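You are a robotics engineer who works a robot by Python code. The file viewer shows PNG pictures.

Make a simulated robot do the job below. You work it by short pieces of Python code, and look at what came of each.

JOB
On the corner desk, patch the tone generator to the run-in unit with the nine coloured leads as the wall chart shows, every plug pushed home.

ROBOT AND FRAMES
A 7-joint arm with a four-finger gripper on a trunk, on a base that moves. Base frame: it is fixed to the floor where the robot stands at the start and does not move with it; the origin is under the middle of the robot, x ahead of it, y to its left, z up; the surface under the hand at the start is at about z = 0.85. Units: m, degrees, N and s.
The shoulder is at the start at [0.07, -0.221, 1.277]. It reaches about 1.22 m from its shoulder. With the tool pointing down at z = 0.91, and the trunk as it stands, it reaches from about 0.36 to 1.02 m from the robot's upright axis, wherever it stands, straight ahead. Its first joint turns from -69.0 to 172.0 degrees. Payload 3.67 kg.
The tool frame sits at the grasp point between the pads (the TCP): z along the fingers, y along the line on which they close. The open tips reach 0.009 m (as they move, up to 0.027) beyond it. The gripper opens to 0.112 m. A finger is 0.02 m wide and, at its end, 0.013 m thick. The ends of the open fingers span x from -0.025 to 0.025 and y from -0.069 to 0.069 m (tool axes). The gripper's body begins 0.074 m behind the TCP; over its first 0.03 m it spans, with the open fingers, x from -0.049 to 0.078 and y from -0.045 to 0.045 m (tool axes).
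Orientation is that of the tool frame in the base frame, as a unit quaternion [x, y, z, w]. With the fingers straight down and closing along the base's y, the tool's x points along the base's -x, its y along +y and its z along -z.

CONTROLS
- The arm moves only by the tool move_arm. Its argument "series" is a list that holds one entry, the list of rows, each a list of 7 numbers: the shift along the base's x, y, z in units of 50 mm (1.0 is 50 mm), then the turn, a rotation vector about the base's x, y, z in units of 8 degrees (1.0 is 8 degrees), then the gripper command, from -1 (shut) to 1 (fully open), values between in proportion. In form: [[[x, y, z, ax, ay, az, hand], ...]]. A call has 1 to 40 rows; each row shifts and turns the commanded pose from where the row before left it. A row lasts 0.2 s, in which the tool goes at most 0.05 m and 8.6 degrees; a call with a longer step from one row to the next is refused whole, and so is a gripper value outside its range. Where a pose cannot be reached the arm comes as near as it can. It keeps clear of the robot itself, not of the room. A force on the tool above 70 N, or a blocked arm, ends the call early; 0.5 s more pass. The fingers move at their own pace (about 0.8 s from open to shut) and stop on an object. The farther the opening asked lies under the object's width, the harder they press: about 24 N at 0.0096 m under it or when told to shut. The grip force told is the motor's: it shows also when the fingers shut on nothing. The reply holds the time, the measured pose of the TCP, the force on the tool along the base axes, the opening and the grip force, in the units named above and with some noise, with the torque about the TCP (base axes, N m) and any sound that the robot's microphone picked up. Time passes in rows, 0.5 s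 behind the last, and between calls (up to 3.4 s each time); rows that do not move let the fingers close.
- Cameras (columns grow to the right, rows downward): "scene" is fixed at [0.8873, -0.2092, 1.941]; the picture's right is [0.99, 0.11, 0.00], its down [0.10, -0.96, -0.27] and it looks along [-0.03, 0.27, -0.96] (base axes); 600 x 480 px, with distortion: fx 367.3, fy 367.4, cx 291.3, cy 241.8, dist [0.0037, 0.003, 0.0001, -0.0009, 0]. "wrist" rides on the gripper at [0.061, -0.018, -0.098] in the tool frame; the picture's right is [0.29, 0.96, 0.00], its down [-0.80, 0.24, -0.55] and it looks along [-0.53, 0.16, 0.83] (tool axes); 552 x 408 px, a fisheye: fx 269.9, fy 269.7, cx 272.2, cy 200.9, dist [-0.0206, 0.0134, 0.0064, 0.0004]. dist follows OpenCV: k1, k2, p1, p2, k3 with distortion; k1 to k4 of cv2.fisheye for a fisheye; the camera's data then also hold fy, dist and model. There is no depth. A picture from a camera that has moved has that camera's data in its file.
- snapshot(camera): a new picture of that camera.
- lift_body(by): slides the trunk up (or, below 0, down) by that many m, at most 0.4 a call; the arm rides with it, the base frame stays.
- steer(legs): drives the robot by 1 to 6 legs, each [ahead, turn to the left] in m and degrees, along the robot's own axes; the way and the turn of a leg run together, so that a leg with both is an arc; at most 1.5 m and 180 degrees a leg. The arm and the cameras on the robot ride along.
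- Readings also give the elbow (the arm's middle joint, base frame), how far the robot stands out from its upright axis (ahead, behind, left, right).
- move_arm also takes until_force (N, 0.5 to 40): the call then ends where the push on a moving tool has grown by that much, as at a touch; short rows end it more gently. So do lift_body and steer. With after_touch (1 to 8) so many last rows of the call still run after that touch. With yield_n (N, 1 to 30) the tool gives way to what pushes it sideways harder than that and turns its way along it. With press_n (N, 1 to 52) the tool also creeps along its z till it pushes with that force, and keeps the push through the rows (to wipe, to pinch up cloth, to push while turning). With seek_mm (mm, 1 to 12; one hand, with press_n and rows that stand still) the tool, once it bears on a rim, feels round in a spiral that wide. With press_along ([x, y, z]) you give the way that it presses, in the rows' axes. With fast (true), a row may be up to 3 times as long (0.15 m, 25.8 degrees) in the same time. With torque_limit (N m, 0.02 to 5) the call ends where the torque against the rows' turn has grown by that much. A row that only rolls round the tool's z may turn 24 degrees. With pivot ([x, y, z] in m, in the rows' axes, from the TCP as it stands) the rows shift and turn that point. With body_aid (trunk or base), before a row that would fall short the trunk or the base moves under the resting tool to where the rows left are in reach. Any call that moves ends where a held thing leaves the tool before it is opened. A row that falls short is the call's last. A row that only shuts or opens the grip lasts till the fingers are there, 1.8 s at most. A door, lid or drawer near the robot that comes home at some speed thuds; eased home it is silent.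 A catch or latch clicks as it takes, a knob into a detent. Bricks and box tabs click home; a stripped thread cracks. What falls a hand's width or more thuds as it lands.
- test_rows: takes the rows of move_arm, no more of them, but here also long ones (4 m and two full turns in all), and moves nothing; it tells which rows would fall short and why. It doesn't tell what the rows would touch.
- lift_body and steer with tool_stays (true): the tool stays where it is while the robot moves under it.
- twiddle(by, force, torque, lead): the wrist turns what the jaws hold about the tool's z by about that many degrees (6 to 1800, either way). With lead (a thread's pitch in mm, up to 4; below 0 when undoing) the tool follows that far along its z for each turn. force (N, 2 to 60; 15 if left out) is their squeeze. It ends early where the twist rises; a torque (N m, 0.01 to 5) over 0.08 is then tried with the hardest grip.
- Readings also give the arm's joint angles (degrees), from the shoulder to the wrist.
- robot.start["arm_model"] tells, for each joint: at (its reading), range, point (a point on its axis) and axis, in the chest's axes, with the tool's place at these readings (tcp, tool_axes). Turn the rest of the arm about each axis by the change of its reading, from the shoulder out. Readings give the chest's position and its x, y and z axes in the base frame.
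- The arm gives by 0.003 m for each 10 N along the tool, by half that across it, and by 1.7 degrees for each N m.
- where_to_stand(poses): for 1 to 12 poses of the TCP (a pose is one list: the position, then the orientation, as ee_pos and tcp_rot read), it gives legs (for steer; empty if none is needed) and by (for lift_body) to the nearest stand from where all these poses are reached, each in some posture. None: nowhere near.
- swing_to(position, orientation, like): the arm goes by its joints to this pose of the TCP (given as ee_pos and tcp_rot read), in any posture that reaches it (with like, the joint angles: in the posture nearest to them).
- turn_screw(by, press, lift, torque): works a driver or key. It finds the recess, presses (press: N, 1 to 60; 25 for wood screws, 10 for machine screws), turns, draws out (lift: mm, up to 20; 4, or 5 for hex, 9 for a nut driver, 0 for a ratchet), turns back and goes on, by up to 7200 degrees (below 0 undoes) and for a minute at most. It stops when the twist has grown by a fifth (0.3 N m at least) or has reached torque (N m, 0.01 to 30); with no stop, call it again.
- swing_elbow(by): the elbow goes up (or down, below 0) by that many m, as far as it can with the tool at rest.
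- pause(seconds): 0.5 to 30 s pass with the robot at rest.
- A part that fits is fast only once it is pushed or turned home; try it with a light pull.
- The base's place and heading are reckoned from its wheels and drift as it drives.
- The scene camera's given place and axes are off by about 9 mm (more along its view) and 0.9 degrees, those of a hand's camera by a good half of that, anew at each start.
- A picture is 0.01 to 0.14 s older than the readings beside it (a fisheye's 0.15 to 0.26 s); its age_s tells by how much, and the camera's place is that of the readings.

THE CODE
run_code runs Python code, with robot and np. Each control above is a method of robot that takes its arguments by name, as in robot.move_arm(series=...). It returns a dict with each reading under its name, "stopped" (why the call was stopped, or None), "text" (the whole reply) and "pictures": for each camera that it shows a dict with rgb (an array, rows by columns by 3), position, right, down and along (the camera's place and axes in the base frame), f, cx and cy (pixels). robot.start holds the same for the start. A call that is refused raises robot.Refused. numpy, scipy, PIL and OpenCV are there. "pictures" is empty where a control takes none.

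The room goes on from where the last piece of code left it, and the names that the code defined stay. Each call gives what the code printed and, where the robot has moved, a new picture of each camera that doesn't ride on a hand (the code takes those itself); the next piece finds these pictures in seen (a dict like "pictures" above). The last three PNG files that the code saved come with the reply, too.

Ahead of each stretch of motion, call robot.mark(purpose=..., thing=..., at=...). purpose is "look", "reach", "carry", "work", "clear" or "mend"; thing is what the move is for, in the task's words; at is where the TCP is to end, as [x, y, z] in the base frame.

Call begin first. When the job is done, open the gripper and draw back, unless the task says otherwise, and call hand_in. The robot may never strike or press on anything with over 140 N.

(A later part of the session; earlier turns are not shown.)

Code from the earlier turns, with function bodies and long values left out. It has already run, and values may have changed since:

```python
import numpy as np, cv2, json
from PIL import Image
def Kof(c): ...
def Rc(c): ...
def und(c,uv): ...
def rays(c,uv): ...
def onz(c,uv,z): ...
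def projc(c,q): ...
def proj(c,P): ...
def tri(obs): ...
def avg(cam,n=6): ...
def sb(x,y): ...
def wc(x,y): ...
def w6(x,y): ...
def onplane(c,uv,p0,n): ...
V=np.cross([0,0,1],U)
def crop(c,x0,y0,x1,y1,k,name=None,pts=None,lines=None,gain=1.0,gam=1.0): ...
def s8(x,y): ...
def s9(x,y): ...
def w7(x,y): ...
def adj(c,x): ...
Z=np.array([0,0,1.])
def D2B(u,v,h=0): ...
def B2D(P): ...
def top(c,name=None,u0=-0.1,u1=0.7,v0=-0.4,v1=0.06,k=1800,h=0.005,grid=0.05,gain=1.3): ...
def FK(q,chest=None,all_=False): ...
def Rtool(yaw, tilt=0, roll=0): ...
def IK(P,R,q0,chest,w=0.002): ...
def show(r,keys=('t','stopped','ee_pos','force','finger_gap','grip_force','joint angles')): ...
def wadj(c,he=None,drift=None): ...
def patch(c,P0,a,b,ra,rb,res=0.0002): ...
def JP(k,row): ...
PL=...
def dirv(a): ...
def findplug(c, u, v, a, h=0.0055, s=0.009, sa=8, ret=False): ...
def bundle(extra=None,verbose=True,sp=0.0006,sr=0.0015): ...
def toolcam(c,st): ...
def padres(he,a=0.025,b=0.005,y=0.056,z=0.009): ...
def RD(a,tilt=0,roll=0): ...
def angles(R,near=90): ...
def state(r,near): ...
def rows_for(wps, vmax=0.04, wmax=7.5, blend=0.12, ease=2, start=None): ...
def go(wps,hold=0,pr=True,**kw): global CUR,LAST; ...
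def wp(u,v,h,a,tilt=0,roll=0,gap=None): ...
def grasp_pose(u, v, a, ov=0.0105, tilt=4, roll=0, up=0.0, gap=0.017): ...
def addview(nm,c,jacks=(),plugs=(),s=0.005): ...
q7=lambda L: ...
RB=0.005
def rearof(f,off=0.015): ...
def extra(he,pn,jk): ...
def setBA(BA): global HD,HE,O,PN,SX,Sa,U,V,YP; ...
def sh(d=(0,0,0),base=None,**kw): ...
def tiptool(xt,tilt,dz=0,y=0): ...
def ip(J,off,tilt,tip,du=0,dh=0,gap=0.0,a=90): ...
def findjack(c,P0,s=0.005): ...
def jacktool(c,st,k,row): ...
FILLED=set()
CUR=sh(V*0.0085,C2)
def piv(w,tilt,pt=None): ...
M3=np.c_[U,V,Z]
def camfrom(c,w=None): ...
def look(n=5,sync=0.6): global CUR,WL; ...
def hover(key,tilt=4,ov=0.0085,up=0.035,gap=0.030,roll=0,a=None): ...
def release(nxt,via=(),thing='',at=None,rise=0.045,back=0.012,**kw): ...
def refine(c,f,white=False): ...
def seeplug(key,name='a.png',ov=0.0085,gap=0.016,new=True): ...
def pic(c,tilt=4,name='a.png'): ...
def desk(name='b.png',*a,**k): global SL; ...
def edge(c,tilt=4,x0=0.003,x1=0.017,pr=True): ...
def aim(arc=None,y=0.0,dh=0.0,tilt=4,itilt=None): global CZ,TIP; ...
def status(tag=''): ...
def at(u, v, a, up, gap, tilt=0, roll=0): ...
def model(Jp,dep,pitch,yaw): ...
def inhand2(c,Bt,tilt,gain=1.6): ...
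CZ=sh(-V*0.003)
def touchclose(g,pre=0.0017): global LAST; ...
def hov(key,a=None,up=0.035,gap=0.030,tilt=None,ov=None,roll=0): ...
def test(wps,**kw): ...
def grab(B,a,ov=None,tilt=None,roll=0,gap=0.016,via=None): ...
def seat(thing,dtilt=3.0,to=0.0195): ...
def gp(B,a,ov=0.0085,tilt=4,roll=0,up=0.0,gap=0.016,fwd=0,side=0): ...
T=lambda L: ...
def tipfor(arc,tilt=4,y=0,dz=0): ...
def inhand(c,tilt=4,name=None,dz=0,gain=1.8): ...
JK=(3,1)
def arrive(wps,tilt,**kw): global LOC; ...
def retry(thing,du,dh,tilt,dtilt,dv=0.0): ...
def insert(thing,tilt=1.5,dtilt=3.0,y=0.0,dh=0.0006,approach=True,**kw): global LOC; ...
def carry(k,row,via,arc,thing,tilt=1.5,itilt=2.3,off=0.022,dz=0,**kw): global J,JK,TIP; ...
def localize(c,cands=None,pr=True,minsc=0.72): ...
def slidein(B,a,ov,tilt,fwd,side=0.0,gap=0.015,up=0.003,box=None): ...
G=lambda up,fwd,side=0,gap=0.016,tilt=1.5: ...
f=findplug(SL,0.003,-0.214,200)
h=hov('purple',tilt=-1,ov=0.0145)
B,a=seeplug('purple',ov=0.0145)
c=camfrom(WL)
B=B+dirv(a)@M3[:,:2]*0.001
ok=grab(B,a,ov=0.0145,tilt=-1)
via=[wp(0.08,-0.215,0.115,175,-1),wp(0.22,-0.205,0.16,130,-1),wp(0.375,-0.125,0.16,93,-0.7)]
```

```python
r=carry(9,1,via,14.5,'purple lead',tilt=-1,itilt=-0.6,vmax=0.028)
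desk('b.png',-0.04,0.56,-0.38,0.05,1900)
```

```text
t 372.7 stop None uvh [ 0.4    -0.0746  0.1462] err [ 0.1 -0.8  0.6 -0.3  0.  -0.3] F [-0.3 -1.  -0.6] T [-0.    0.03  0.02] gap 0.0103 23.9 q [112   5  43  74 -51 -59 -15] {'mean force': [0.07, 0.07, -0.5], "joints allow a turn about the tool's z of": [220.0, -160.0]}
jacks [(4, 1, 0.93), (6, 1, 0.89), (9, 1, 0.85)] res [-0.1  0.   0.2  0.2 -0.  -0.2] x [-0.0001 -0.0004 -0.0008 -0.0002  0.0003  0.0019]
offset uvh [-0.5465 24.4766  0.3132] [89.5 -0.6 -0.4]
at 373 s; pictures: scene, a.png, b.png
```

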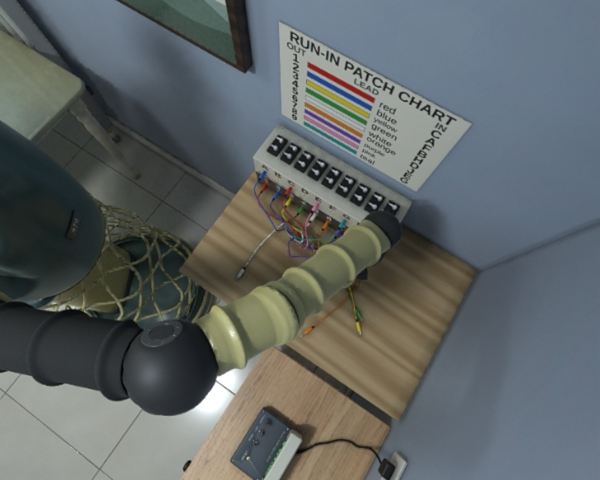

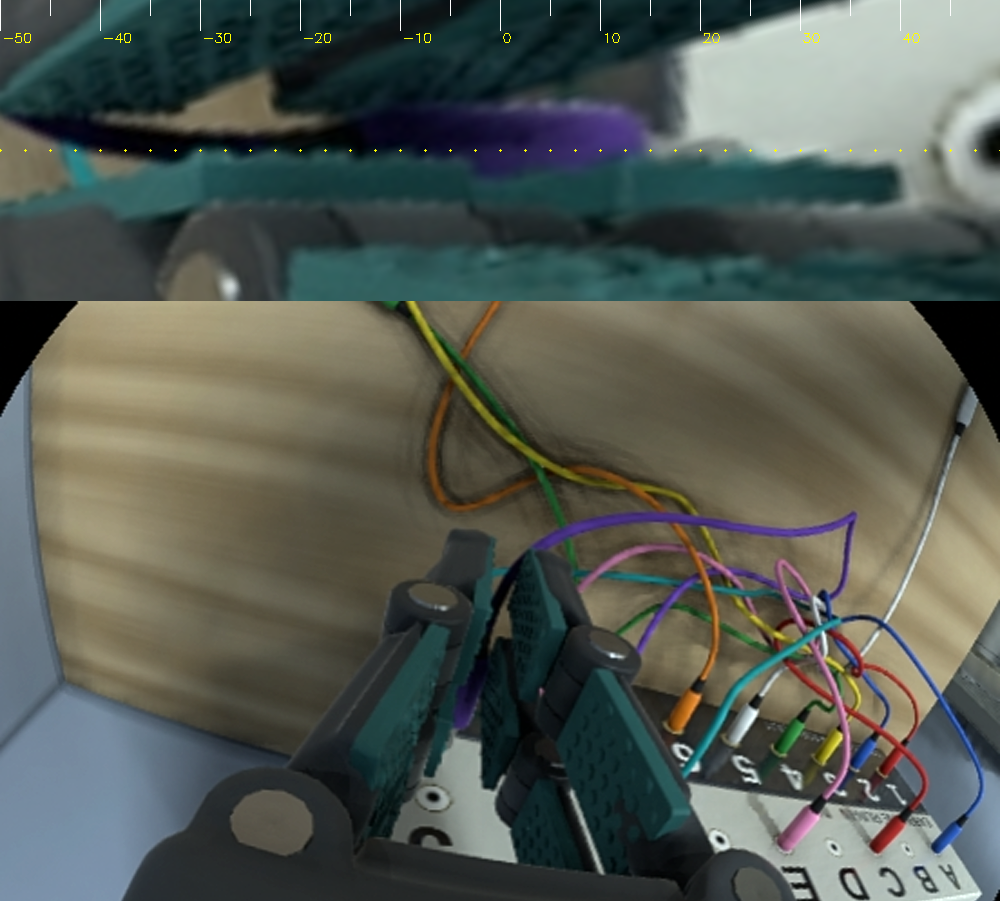

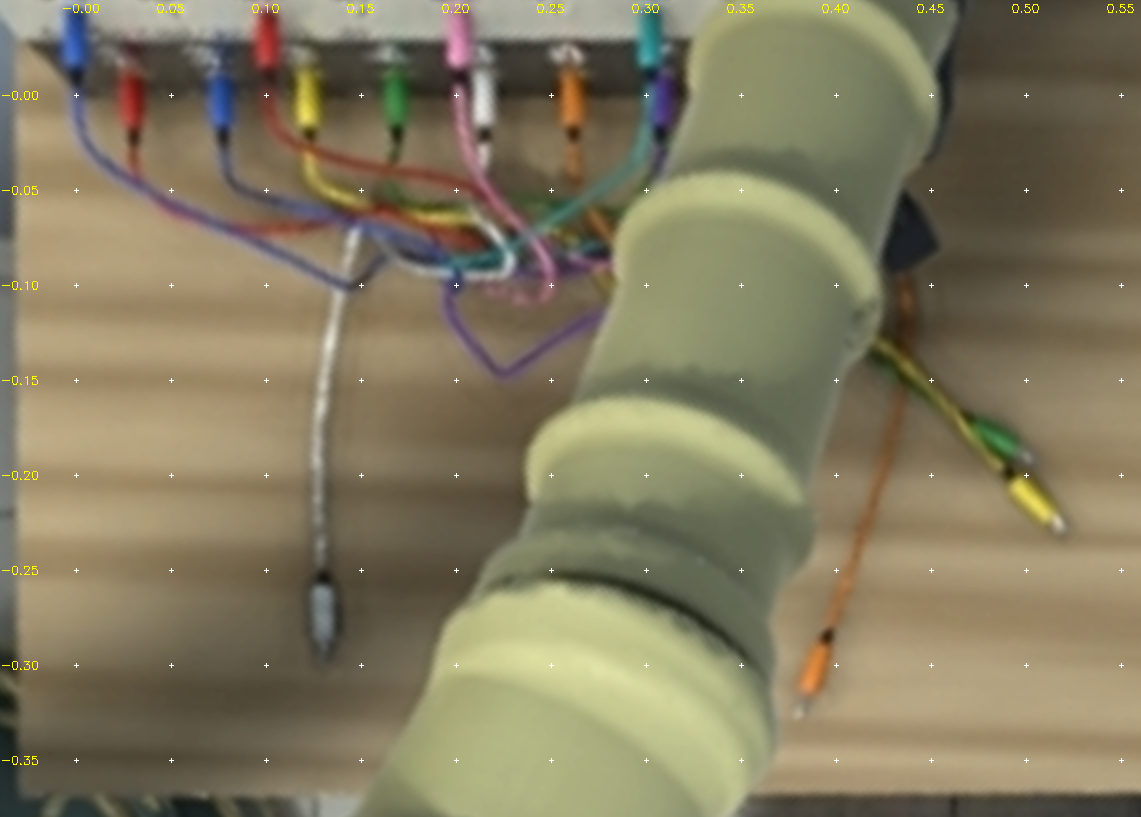

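```python
aim(14.6,y=-0.0004,tilt=-1,dh=0.0007);ok=insert('purple lead',tilt=-1,dtilt=0.6,dh=0.0008,to=0.0188);print(ok)
```

```text
second look [0.5 4.4 0.6] 2
in 6mm F [ 0.4 -3.6  0.7] 0.0103
push F [ 0.5 -9.4  0.3] T [-0.21 -0.01  0.  ] heard snap gap 0.0103
pushed tip-jack [-0.2 15.4  0.9] 2
pull F [2.1 1.  0.2] heard None
pulled tip-jack [-0.1 14.8  1.1] 2
False
at 379 s; pictures: scene, c.png, b.png
```

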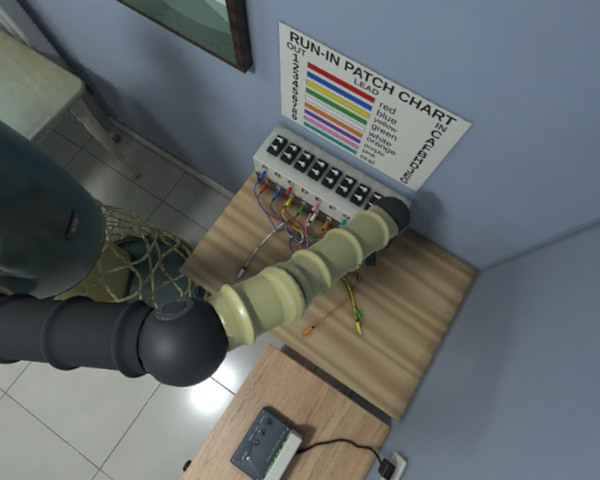

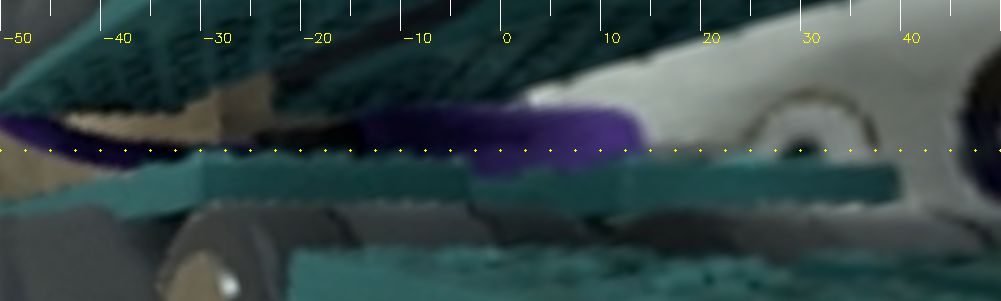

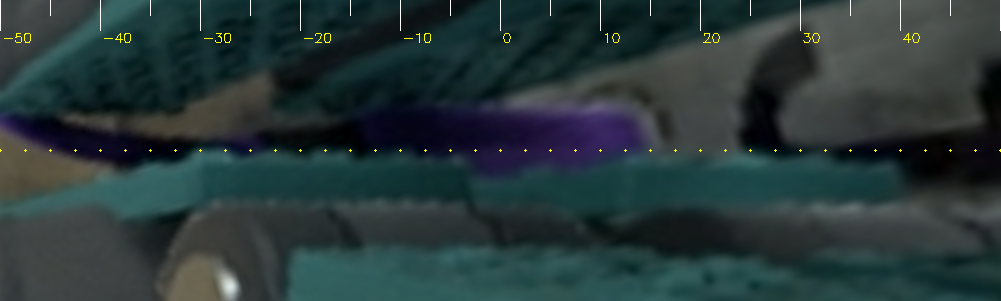

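```python
r=go([sh(-V*0.0013)],vmax=0.002,ease=0,hold=2,pr=False);F=np.array(r['mean force'])@M3;print('pull F',F.round(1),r.get('heard'))
c,d=status('pulled')
if F[1]>2 and not r.get('heard'):FILLED.add(JK)
desk('b.png',0.36,0.62,-0.36,-0.08,4000)
f=findplug(SL,0.503,-0.214,-46,s=0.004);print(np.round(f,4))
```

```text
pull F [ 2.7  5.2 -0.4] None
pulled tip-jack [ 0.  14.7  1. ] 2
[  0.5029  -0.2129 -44.1995   0.7309]
at 379 s; pictures: scene, b.png
```

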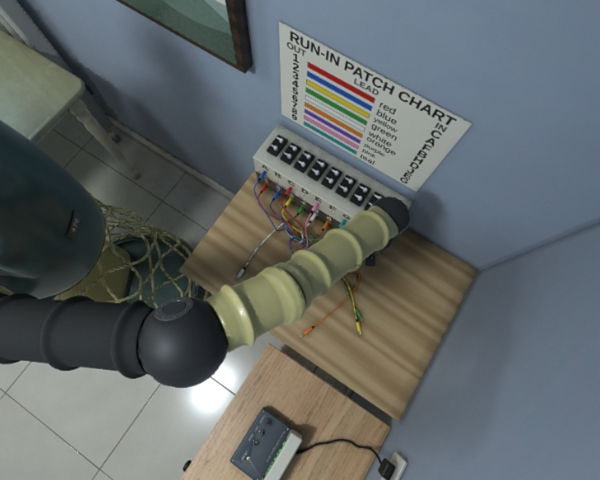

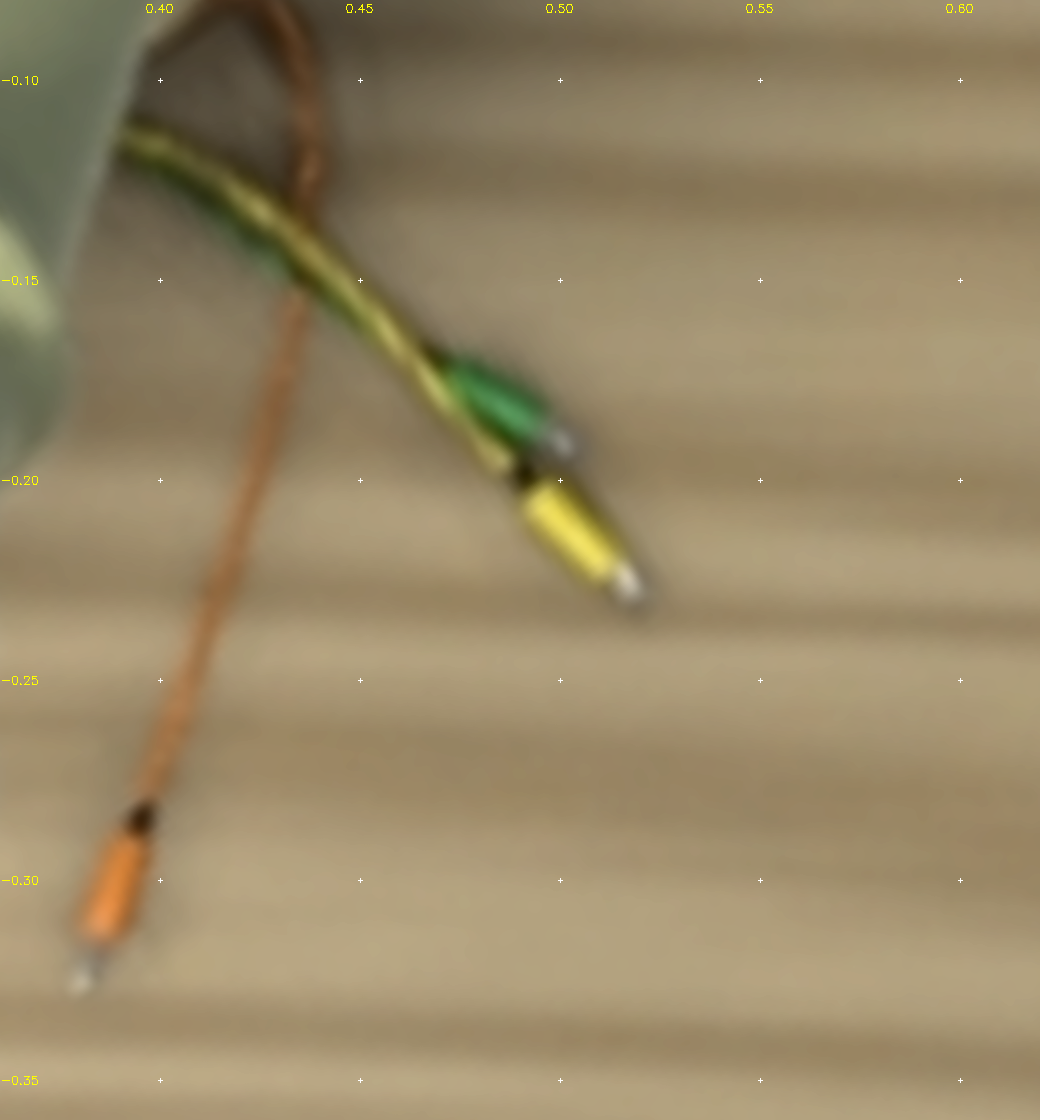

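```python
PL['yellow']=(0.503,-0.213,-46.)
h=gp(rearof(PL['yellow'],0.0133),-46,0.0145,-1,0,0.035,0.03,fwd=0.02)
via=[wp(0.41,-0.125,0.18,70,-1,0,0.02),wp(0.485,-0.19,0.125,-20,-1,0,0.025)]
print(test([sh(Z*0.025-V*0.012)]+via+[h,sh(-Z*0.035+dirv(-46)*0.02,h)]))
r=release(h,via,('purple lead','yellow lead'),rise=0.025,back=0.012,vmax=0.04,hold=2)
B,a=seeplug('yellow',ov=0.0145)
c=camfrom(WL);top(c,'b.png',0.40,0.57,-0.28,-0.11,5500,RB,True)
```

```text
every row is in reach
t 384.9 stop None uvh [ 0.4996 -0.2116  0.0618] err [-1.  -1.  -0.3 -0.4 -0.1 -0.3] F [-1.5  0.3 -0.2] T [ 0.02 -0.01  0.01] gap 0.0301 0.1 q [114   3  16  73 -21 -44  93] {'mean force': [0.08, 0.09, -0.2], "joints allow a turn about the tool's z of": [110.0, -290.0]}
yellow B [ 0.4947 -0.2021] a -44.5 sleeve 10.0 expected [ 0.4938 -0.2034] -46.0
at 385 s; pictures: scene, a.png, b.png
```

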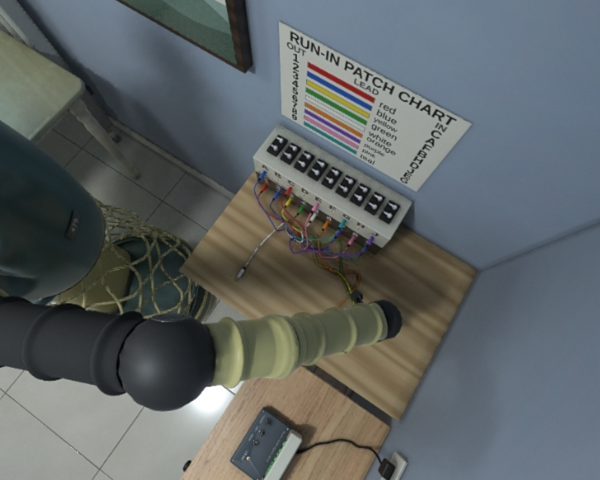

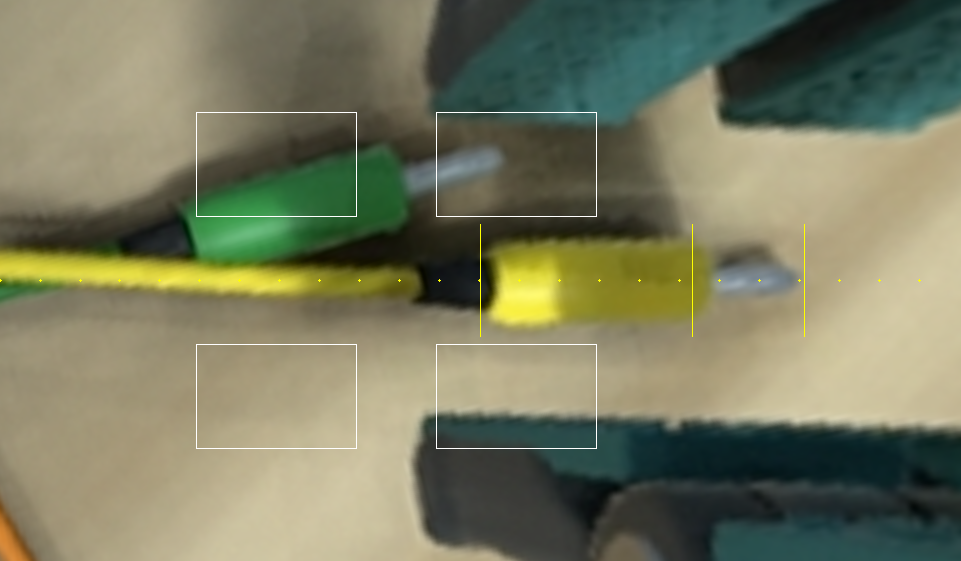

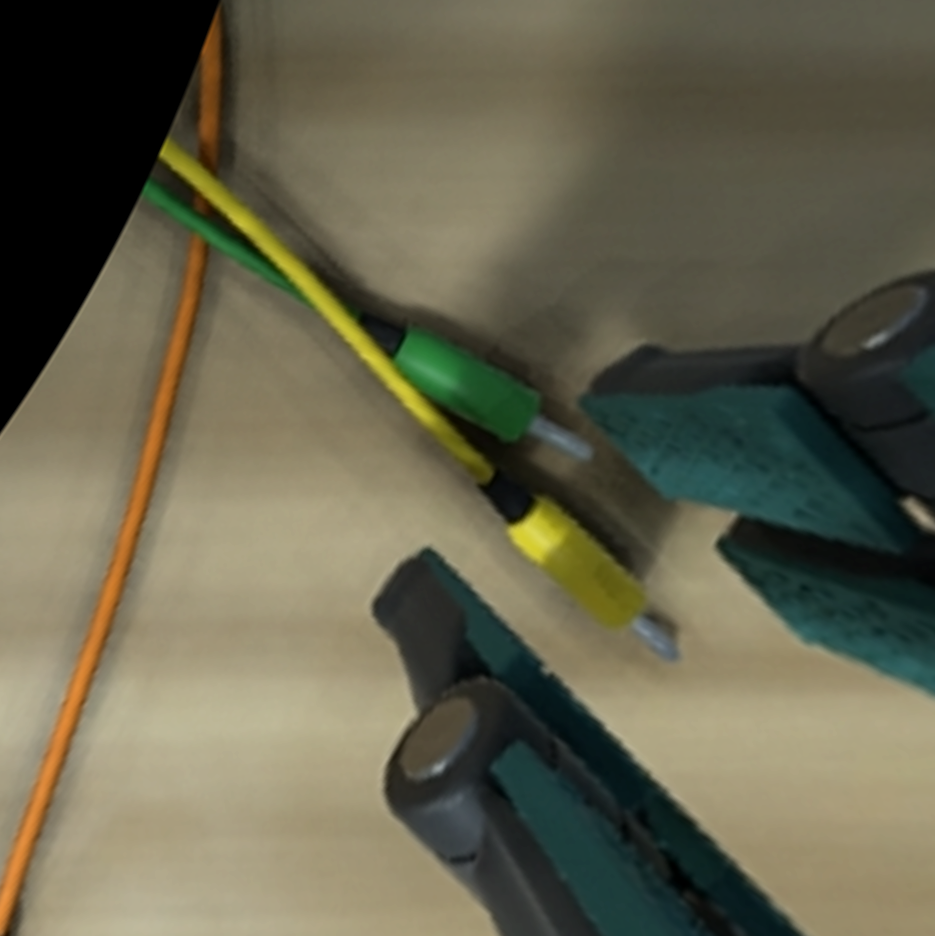

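```python
ov=0.0145;tl=-1
B0=B.copy();a0=a;d2=lambda a:(dirv(a)@M3)[:2]
anc=B0-0.13*d2(a0)
def GG(th,up,fwd,gap=0.015,side=0):
    return gp(anc+0.13*d2(a0+th),a0+th*1.25,ov,tl,0,up,gap,fwd=fwd,side=side)
robot.mark(purpose='reach',thing='yellow lead',at=GG(-14,0,0)[:3].tolist())
r=go([GG(0,0.018,0.04),GG(0,0.003,0.0425)],vmax=0.014,ease=1,until_force=4,pr=False)
if not r['stopped']:
    CUR[:3]=r['ee_pos']
    r=go([GG(-7.5,0.003,0.04),GG(-15,0.003,0.038)],vmax=0.008,ease=1,hold=2)
c=camfrom(look());top(c,'b.png',0.40,0.57,-0.30,-0.11,5000,RB,True);inhand(WL,tl,name='c.png',gain=1.3)
```

```text
t 388.8 stop None uvh [ 0.4813 -0.2485  0.0294] err [ 0.9 -0.6 -0.7 -0.1  0.  -0. ] F [-0.1  0.4  0.1] T [ 0.   -0.01  0.02] gap 0.0148 0.0 q [115   2  11  80 -17 -37 106] {'mean force': [-0.45, -0.13, -0.02], "joints allow a turn about the tool's z of": [100.0, -310.0]}
at 389 s; pictures: scene, b.png, c.png
```

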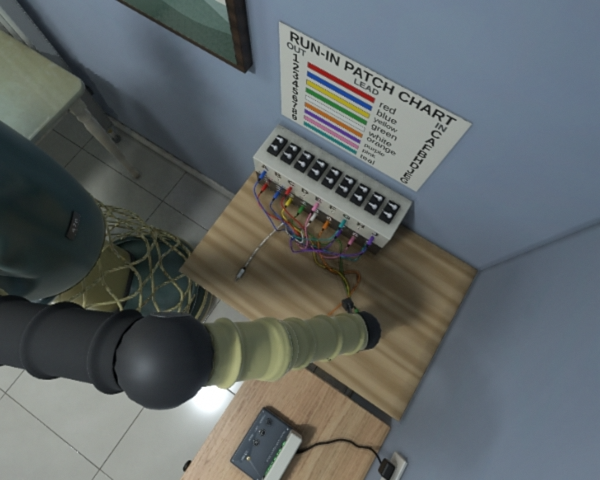

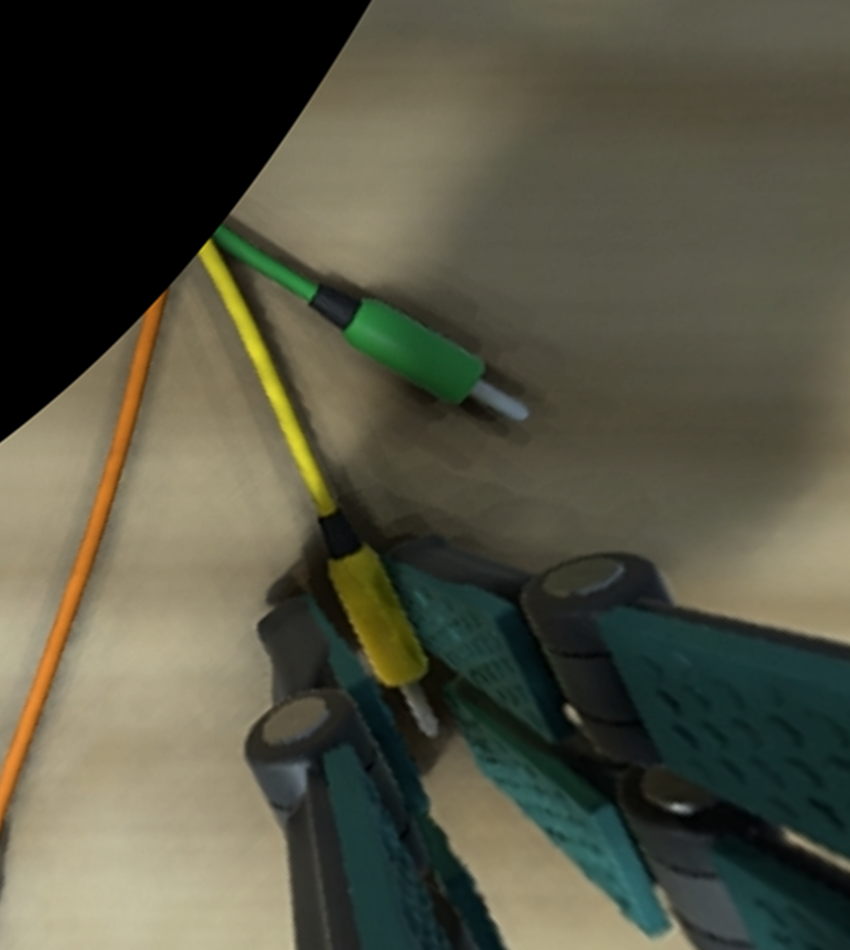

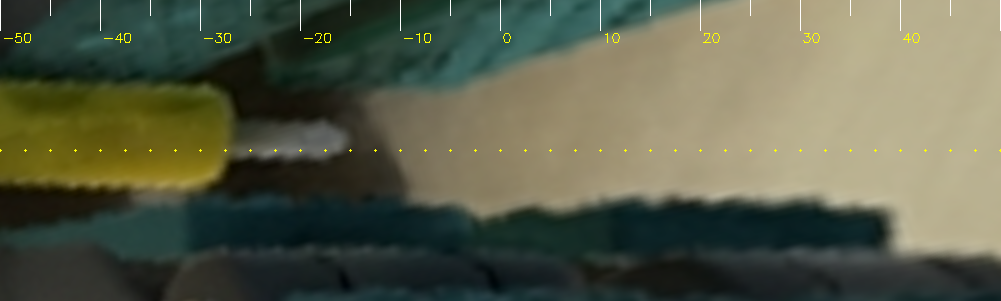

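```python
B=np.array([0.4700,-0.2204]);a=-65.3;ov=0.0155
G=lambda up,fwd,side=0,gap=0.015:gp(B,a,ov,tl,0,up,gap,fwd=fwd,side=side)
r=go([G(0.003,0.0)],vmax=0.008,ease=1,hold=2)
c=camfrom(look());top(c,'b.png',0.40,0.57,-0.30,-0.11,5000,RB,True);inhand(WL,tl,name='c.png',gain=1.3)
```

```text
t 390.7 stop None uvh [ 0.4669 -0.2119  0.0296] err [ 0.7  0.2 -0.5 -0.1  0.  -0.2] F [-0.5  1.4  0.3] T [0.01 0.04 0.  ] gap 0.0148 0.0 q [114  -1  11  78 -14 -38 110] {'mean force': [0.17, 0.63, -0.22], "joints allow a turn about the tool's z of": [100.0, -310.0]}
at 391 s; pictures: scene, b.png, c.png
```

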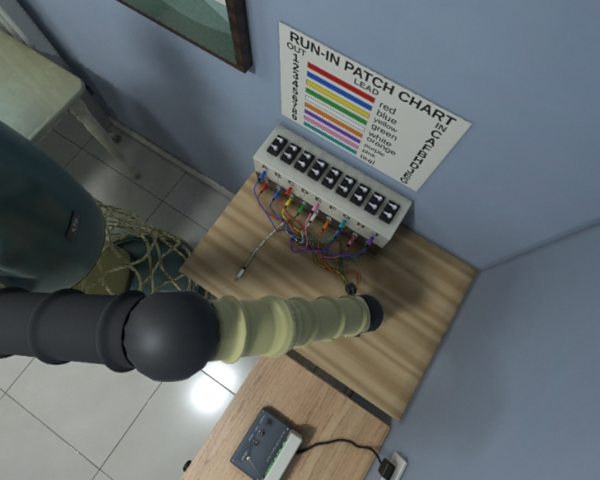

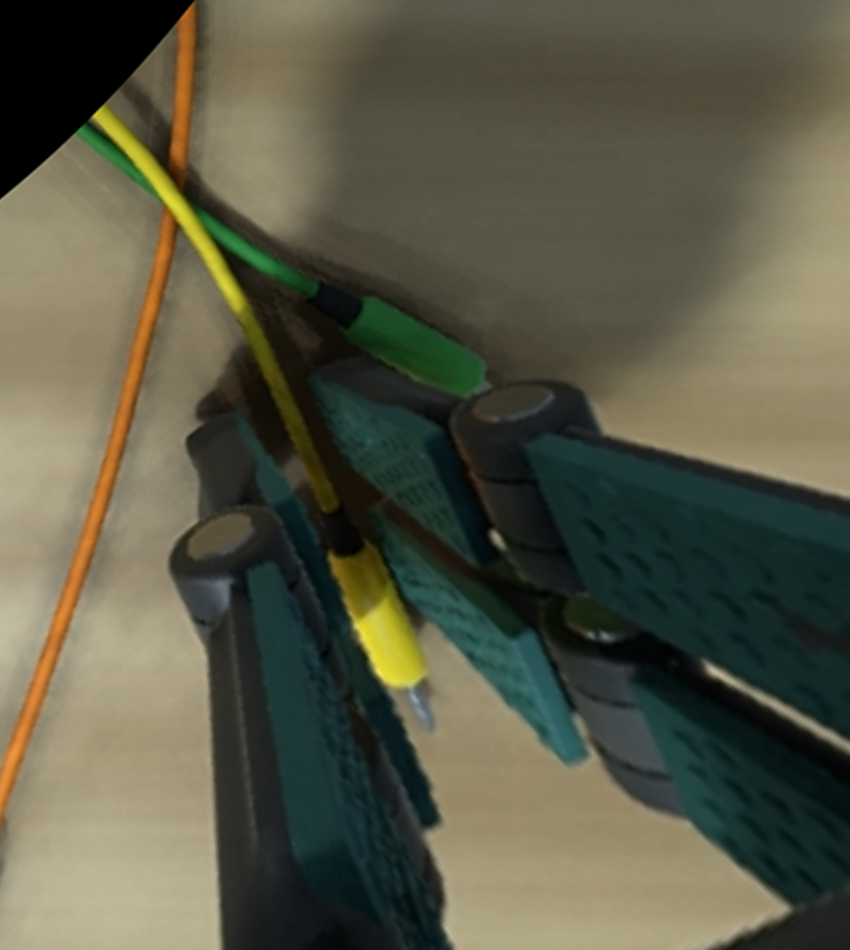

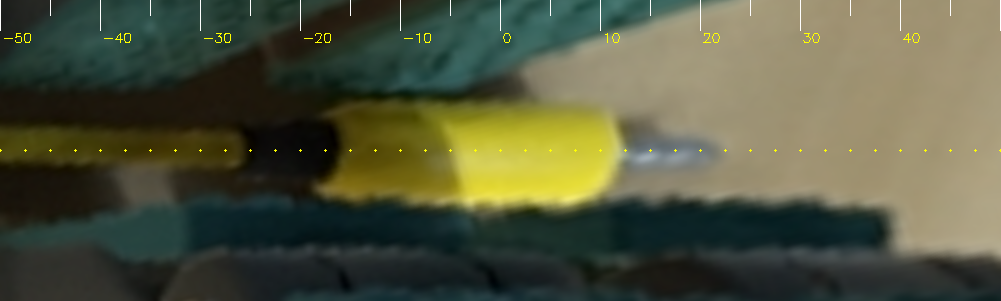

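```python
ok=touchclose(G(0,0));c=avg('wrist',4);inhand(c,tl,name='c.png',gain=1.3);print(ok)
via=[wp(0.44,-0.21,0.11,-35,-1),wp(0.37,-0.185,0.16,30,-1),wp(0.28,-0.125,0.168,85,-0.7)]
print(test([sh(Z*0.028)]+via+[wp(0.265,-0.038,0.146,90,0)]))
desk('b.png',-0.04,0.56,-0.38,0.05,1900)
```

```text
touch dz -0.2 F [-0.1, 0.4, 1.5]
gap 0.0096 23.8 F [-0.92, 0.62, 3.75] z 0.8764
True
every row is in reach
at 393 s; pictures: scene, c.png, b.png
```

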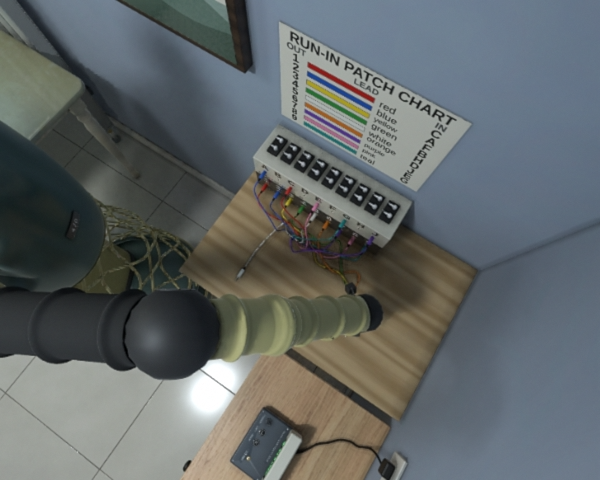

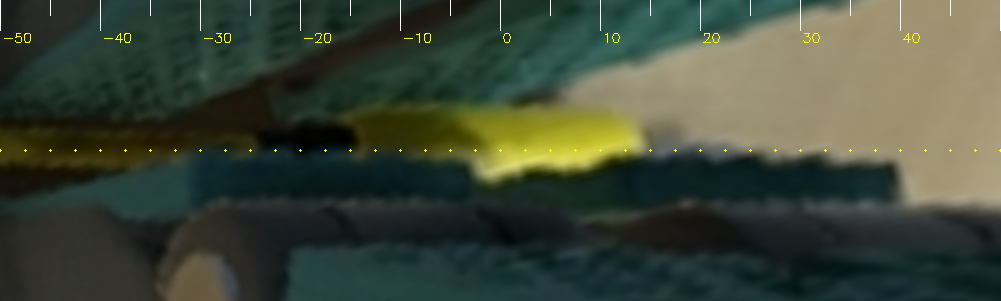

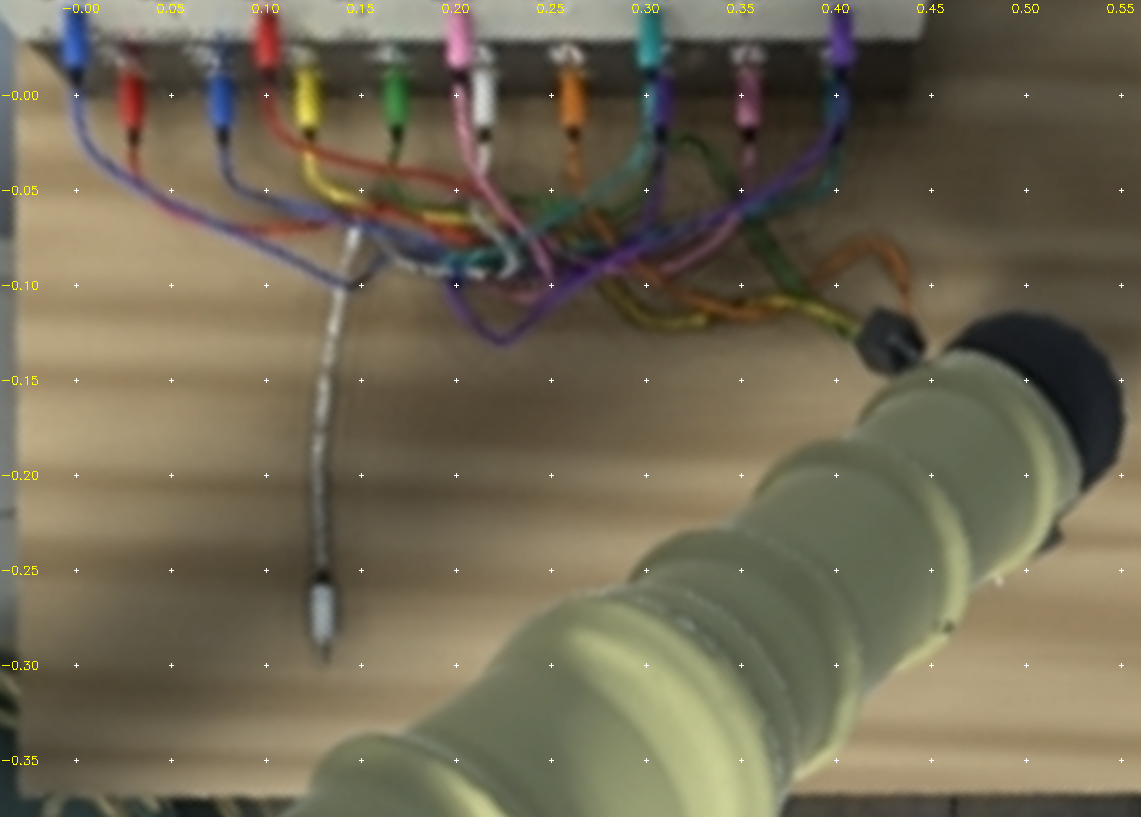

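```python
r=carry(6,1,via,14.2,'yellow lead',tilt=-1,itilt=-0.6,vmax=0.026)
desk('b.png',-0.04,0.56,-0.38,0.05,1900)
```

```text
t 398.8 stop None uvh [ 0.265  -0.0733  0.1472] err [-0.   0.2  1.6 -0.5  0.2 -0. ] F [0.6 0.8 0.2] T [-0.01 -0.    0.  ] gap 0.0096 23.7 q [118   3  44  90 -54 -53   0] {'mean force': [0.37, 0.11, -0.16], "joints allow a turn about the tool's z of": [160.0, -180.0]}
jacks [(2, 1, 0.92), (6, 1, 0.91), (8, 1, 0.93)] res [-0.   0.   0.  -0.1  0.  -0. ] x [ 0.0003 -0.0009  0.0006  0.0004  0.0002  0.0004]
offset uvh [-1.8708 22.1025 -0.4514] [89.5 -0.4 -0. ]
at 399 s; pictures: scene, a.png, b.png
```

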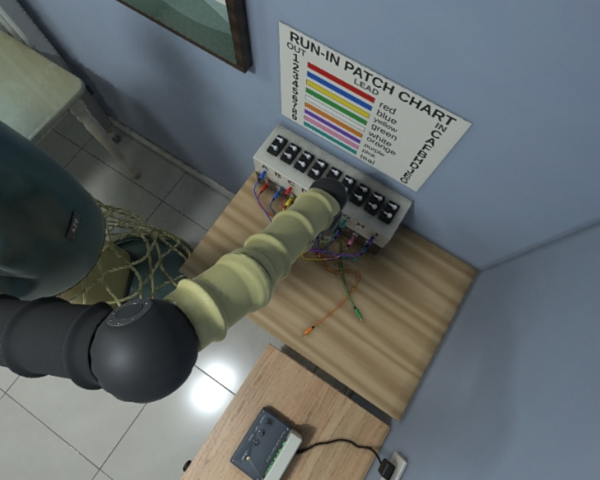

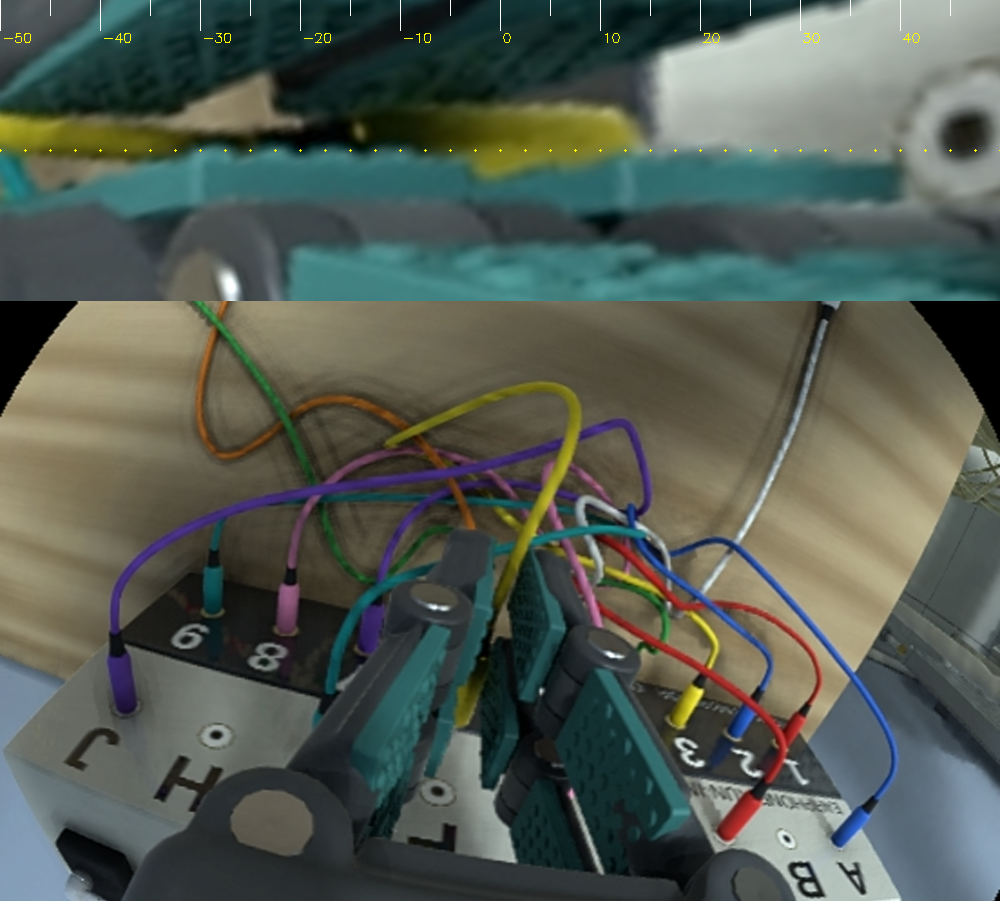

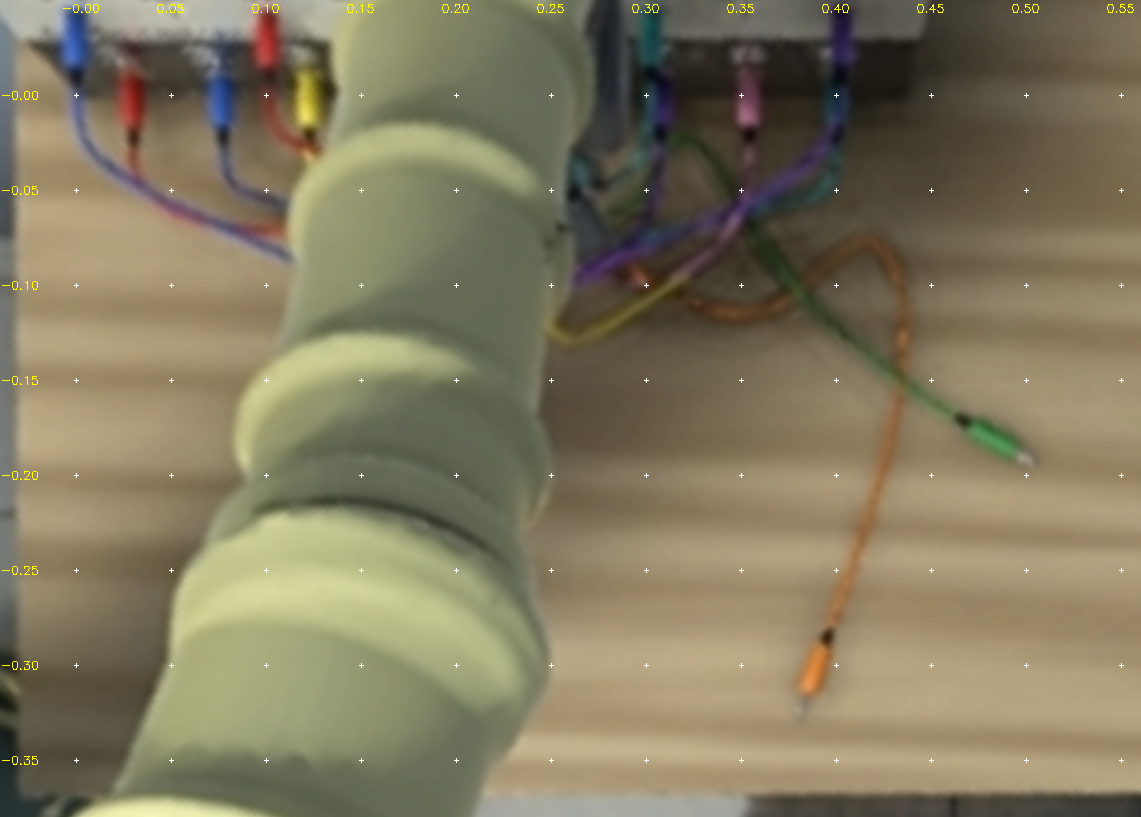

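```python
i1=inhand(c,-1,gain=2.2)[70:230,150:800];i2=inhand(WL,-1,gain=3.5)[70:230,150:800]
Image.fromarray(cv2.resize(np.vstack([i1,i2]),None,fx=1.8,fy=1.8,interpolation=cv2.INTER_CUBIC)).save('a.png')
```

```text
at 399 s; pictures: a.png
```

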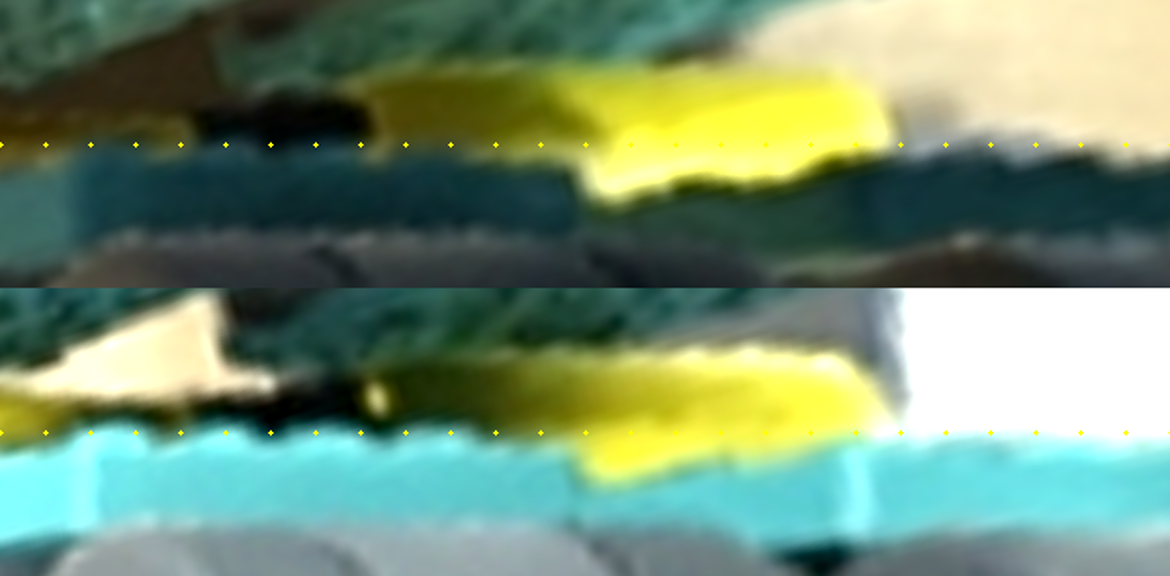

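```python
def seat(thing,dtilt=3.0,to=0.0195):
    w=sh(V*to,CZ);w1=sh(V*0.012,CZ)
    r=go(([piv(w1,w1[4]+dtilt*0.7)] if (CUR[:3]-CZ[:3])@V<0.008 else [])+[piv(w,w[4]+dtilt)],vmax=0.002,ease=0,blend=0,hold=2,pr=False)
    F=np.array(r['mean force'])@M3;T=np.array(r['ft_torque'])@M3;print('push F',F.round(1),'T',T.round(2),'heard',r.get('heard'),'gap',r['finger_gap']);heard=r.get('heard')
    c,d=status('pushed')
    if not heard or F[1]>-2: print('CHECK');return False
    r=go([sh(V*(F[1]*0.00038-0.0022))],vmax=0.0025,ease=0,hold=2,pr=False);F=np.array(r['mean force'])@M3;print('pull F',F.round(1),'heard',r.get('heard'))
    c,d2=status('pulled');ok=F[1]>1.8 and not r.get('heard')
    if ok:FILLED.add(JK)
    return ok
aim(14.2,y=-0.0005,tilt=-1,dh=0.0007);ok=insert('yellow lead',tilt=-1,dtilt=0.6,dh=0.0008,to=0.0188);print(ok)
```

```text
second look [0.8 4.4 1. ] 2
in 6mm F [ 1.5 -2.4  1.1] 0.0096
push F [  0.9 -11.8  -1. ] T [-0.32  0.01 -0.02] heard snap gap 0.0096
pushed tip-jack [ 0.2 15.1  0.8] 2
pull F [ 5.   6.2 -0.2] heard None
pulled tip-jack [ 0.1 15.   1. ] 2
True
at 405 s; pictures: scene, c.png, b.png
```

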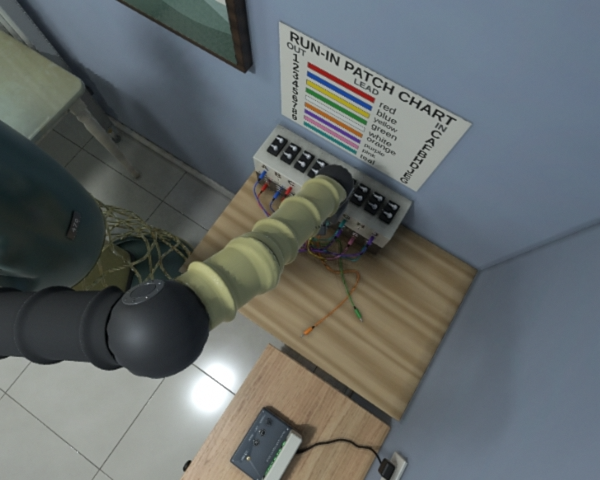

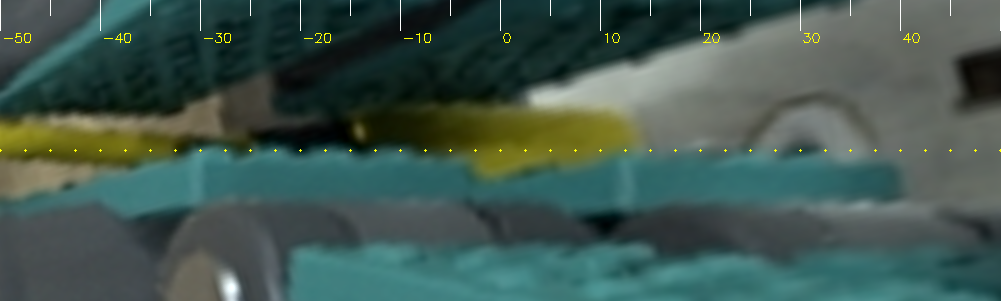

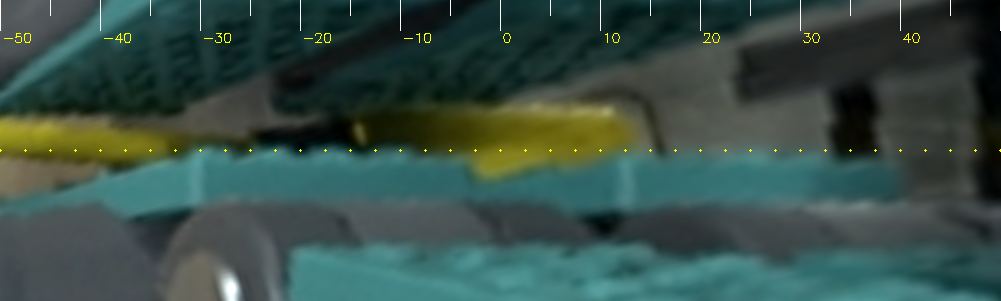

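```python
desk('b.png',0.3,0.6,-0.36,-0.0,3000)
f=findplug(SL,0.482,-0.18,-32);print(np.round(f,4));PL['green']=tuple(float(x) for x in f[:3])
h=hov('green',tilt=-2,ov=0.016)
via=[wp(0.30,-0.115,0.185,75,-1,0,0.02),wp(0.44,-0.16,0.14,-10,-1,0,0.025)]
print(test([sh(Z*0.025-V*0.012)]+via+[h,sh(-Z*0.035,h)]))
r=release(h,via,('yellow lead','green lead'),rise=0.025,back=0.012,vmax=0.04,hold=2)
B,a=seeplug('green',ov=0.016)
desk('b.png',-0.04,0.56,-0.38,0.05,1900)
```

```text
[  0.4821  -0.1807 -30.1814   0.7606]
every row is in reach
t 410.2 stop None uvh [ 0.4642 -0.1699  0.0631] err [ 0.7 -0.   0.5 -0.  -0.  -0.3] F [ 0.  -0.2  0.4] T [ 0.01 -0.03  0.03] gap 0.0296 0.0 q [114   2  20  74 -25 -45  83] {'mean force': [-0.15, -0.44, -0.24], "joints allow a turn about the tool's z of": [120.0, -270.0]}
green B [ 0.4707 -0.1714] a -31.5 sleeve 10.4 expected [ 0.4706 -0.174 ] -30.2
at 410 s; pictures: scene, a.png, b.png
```

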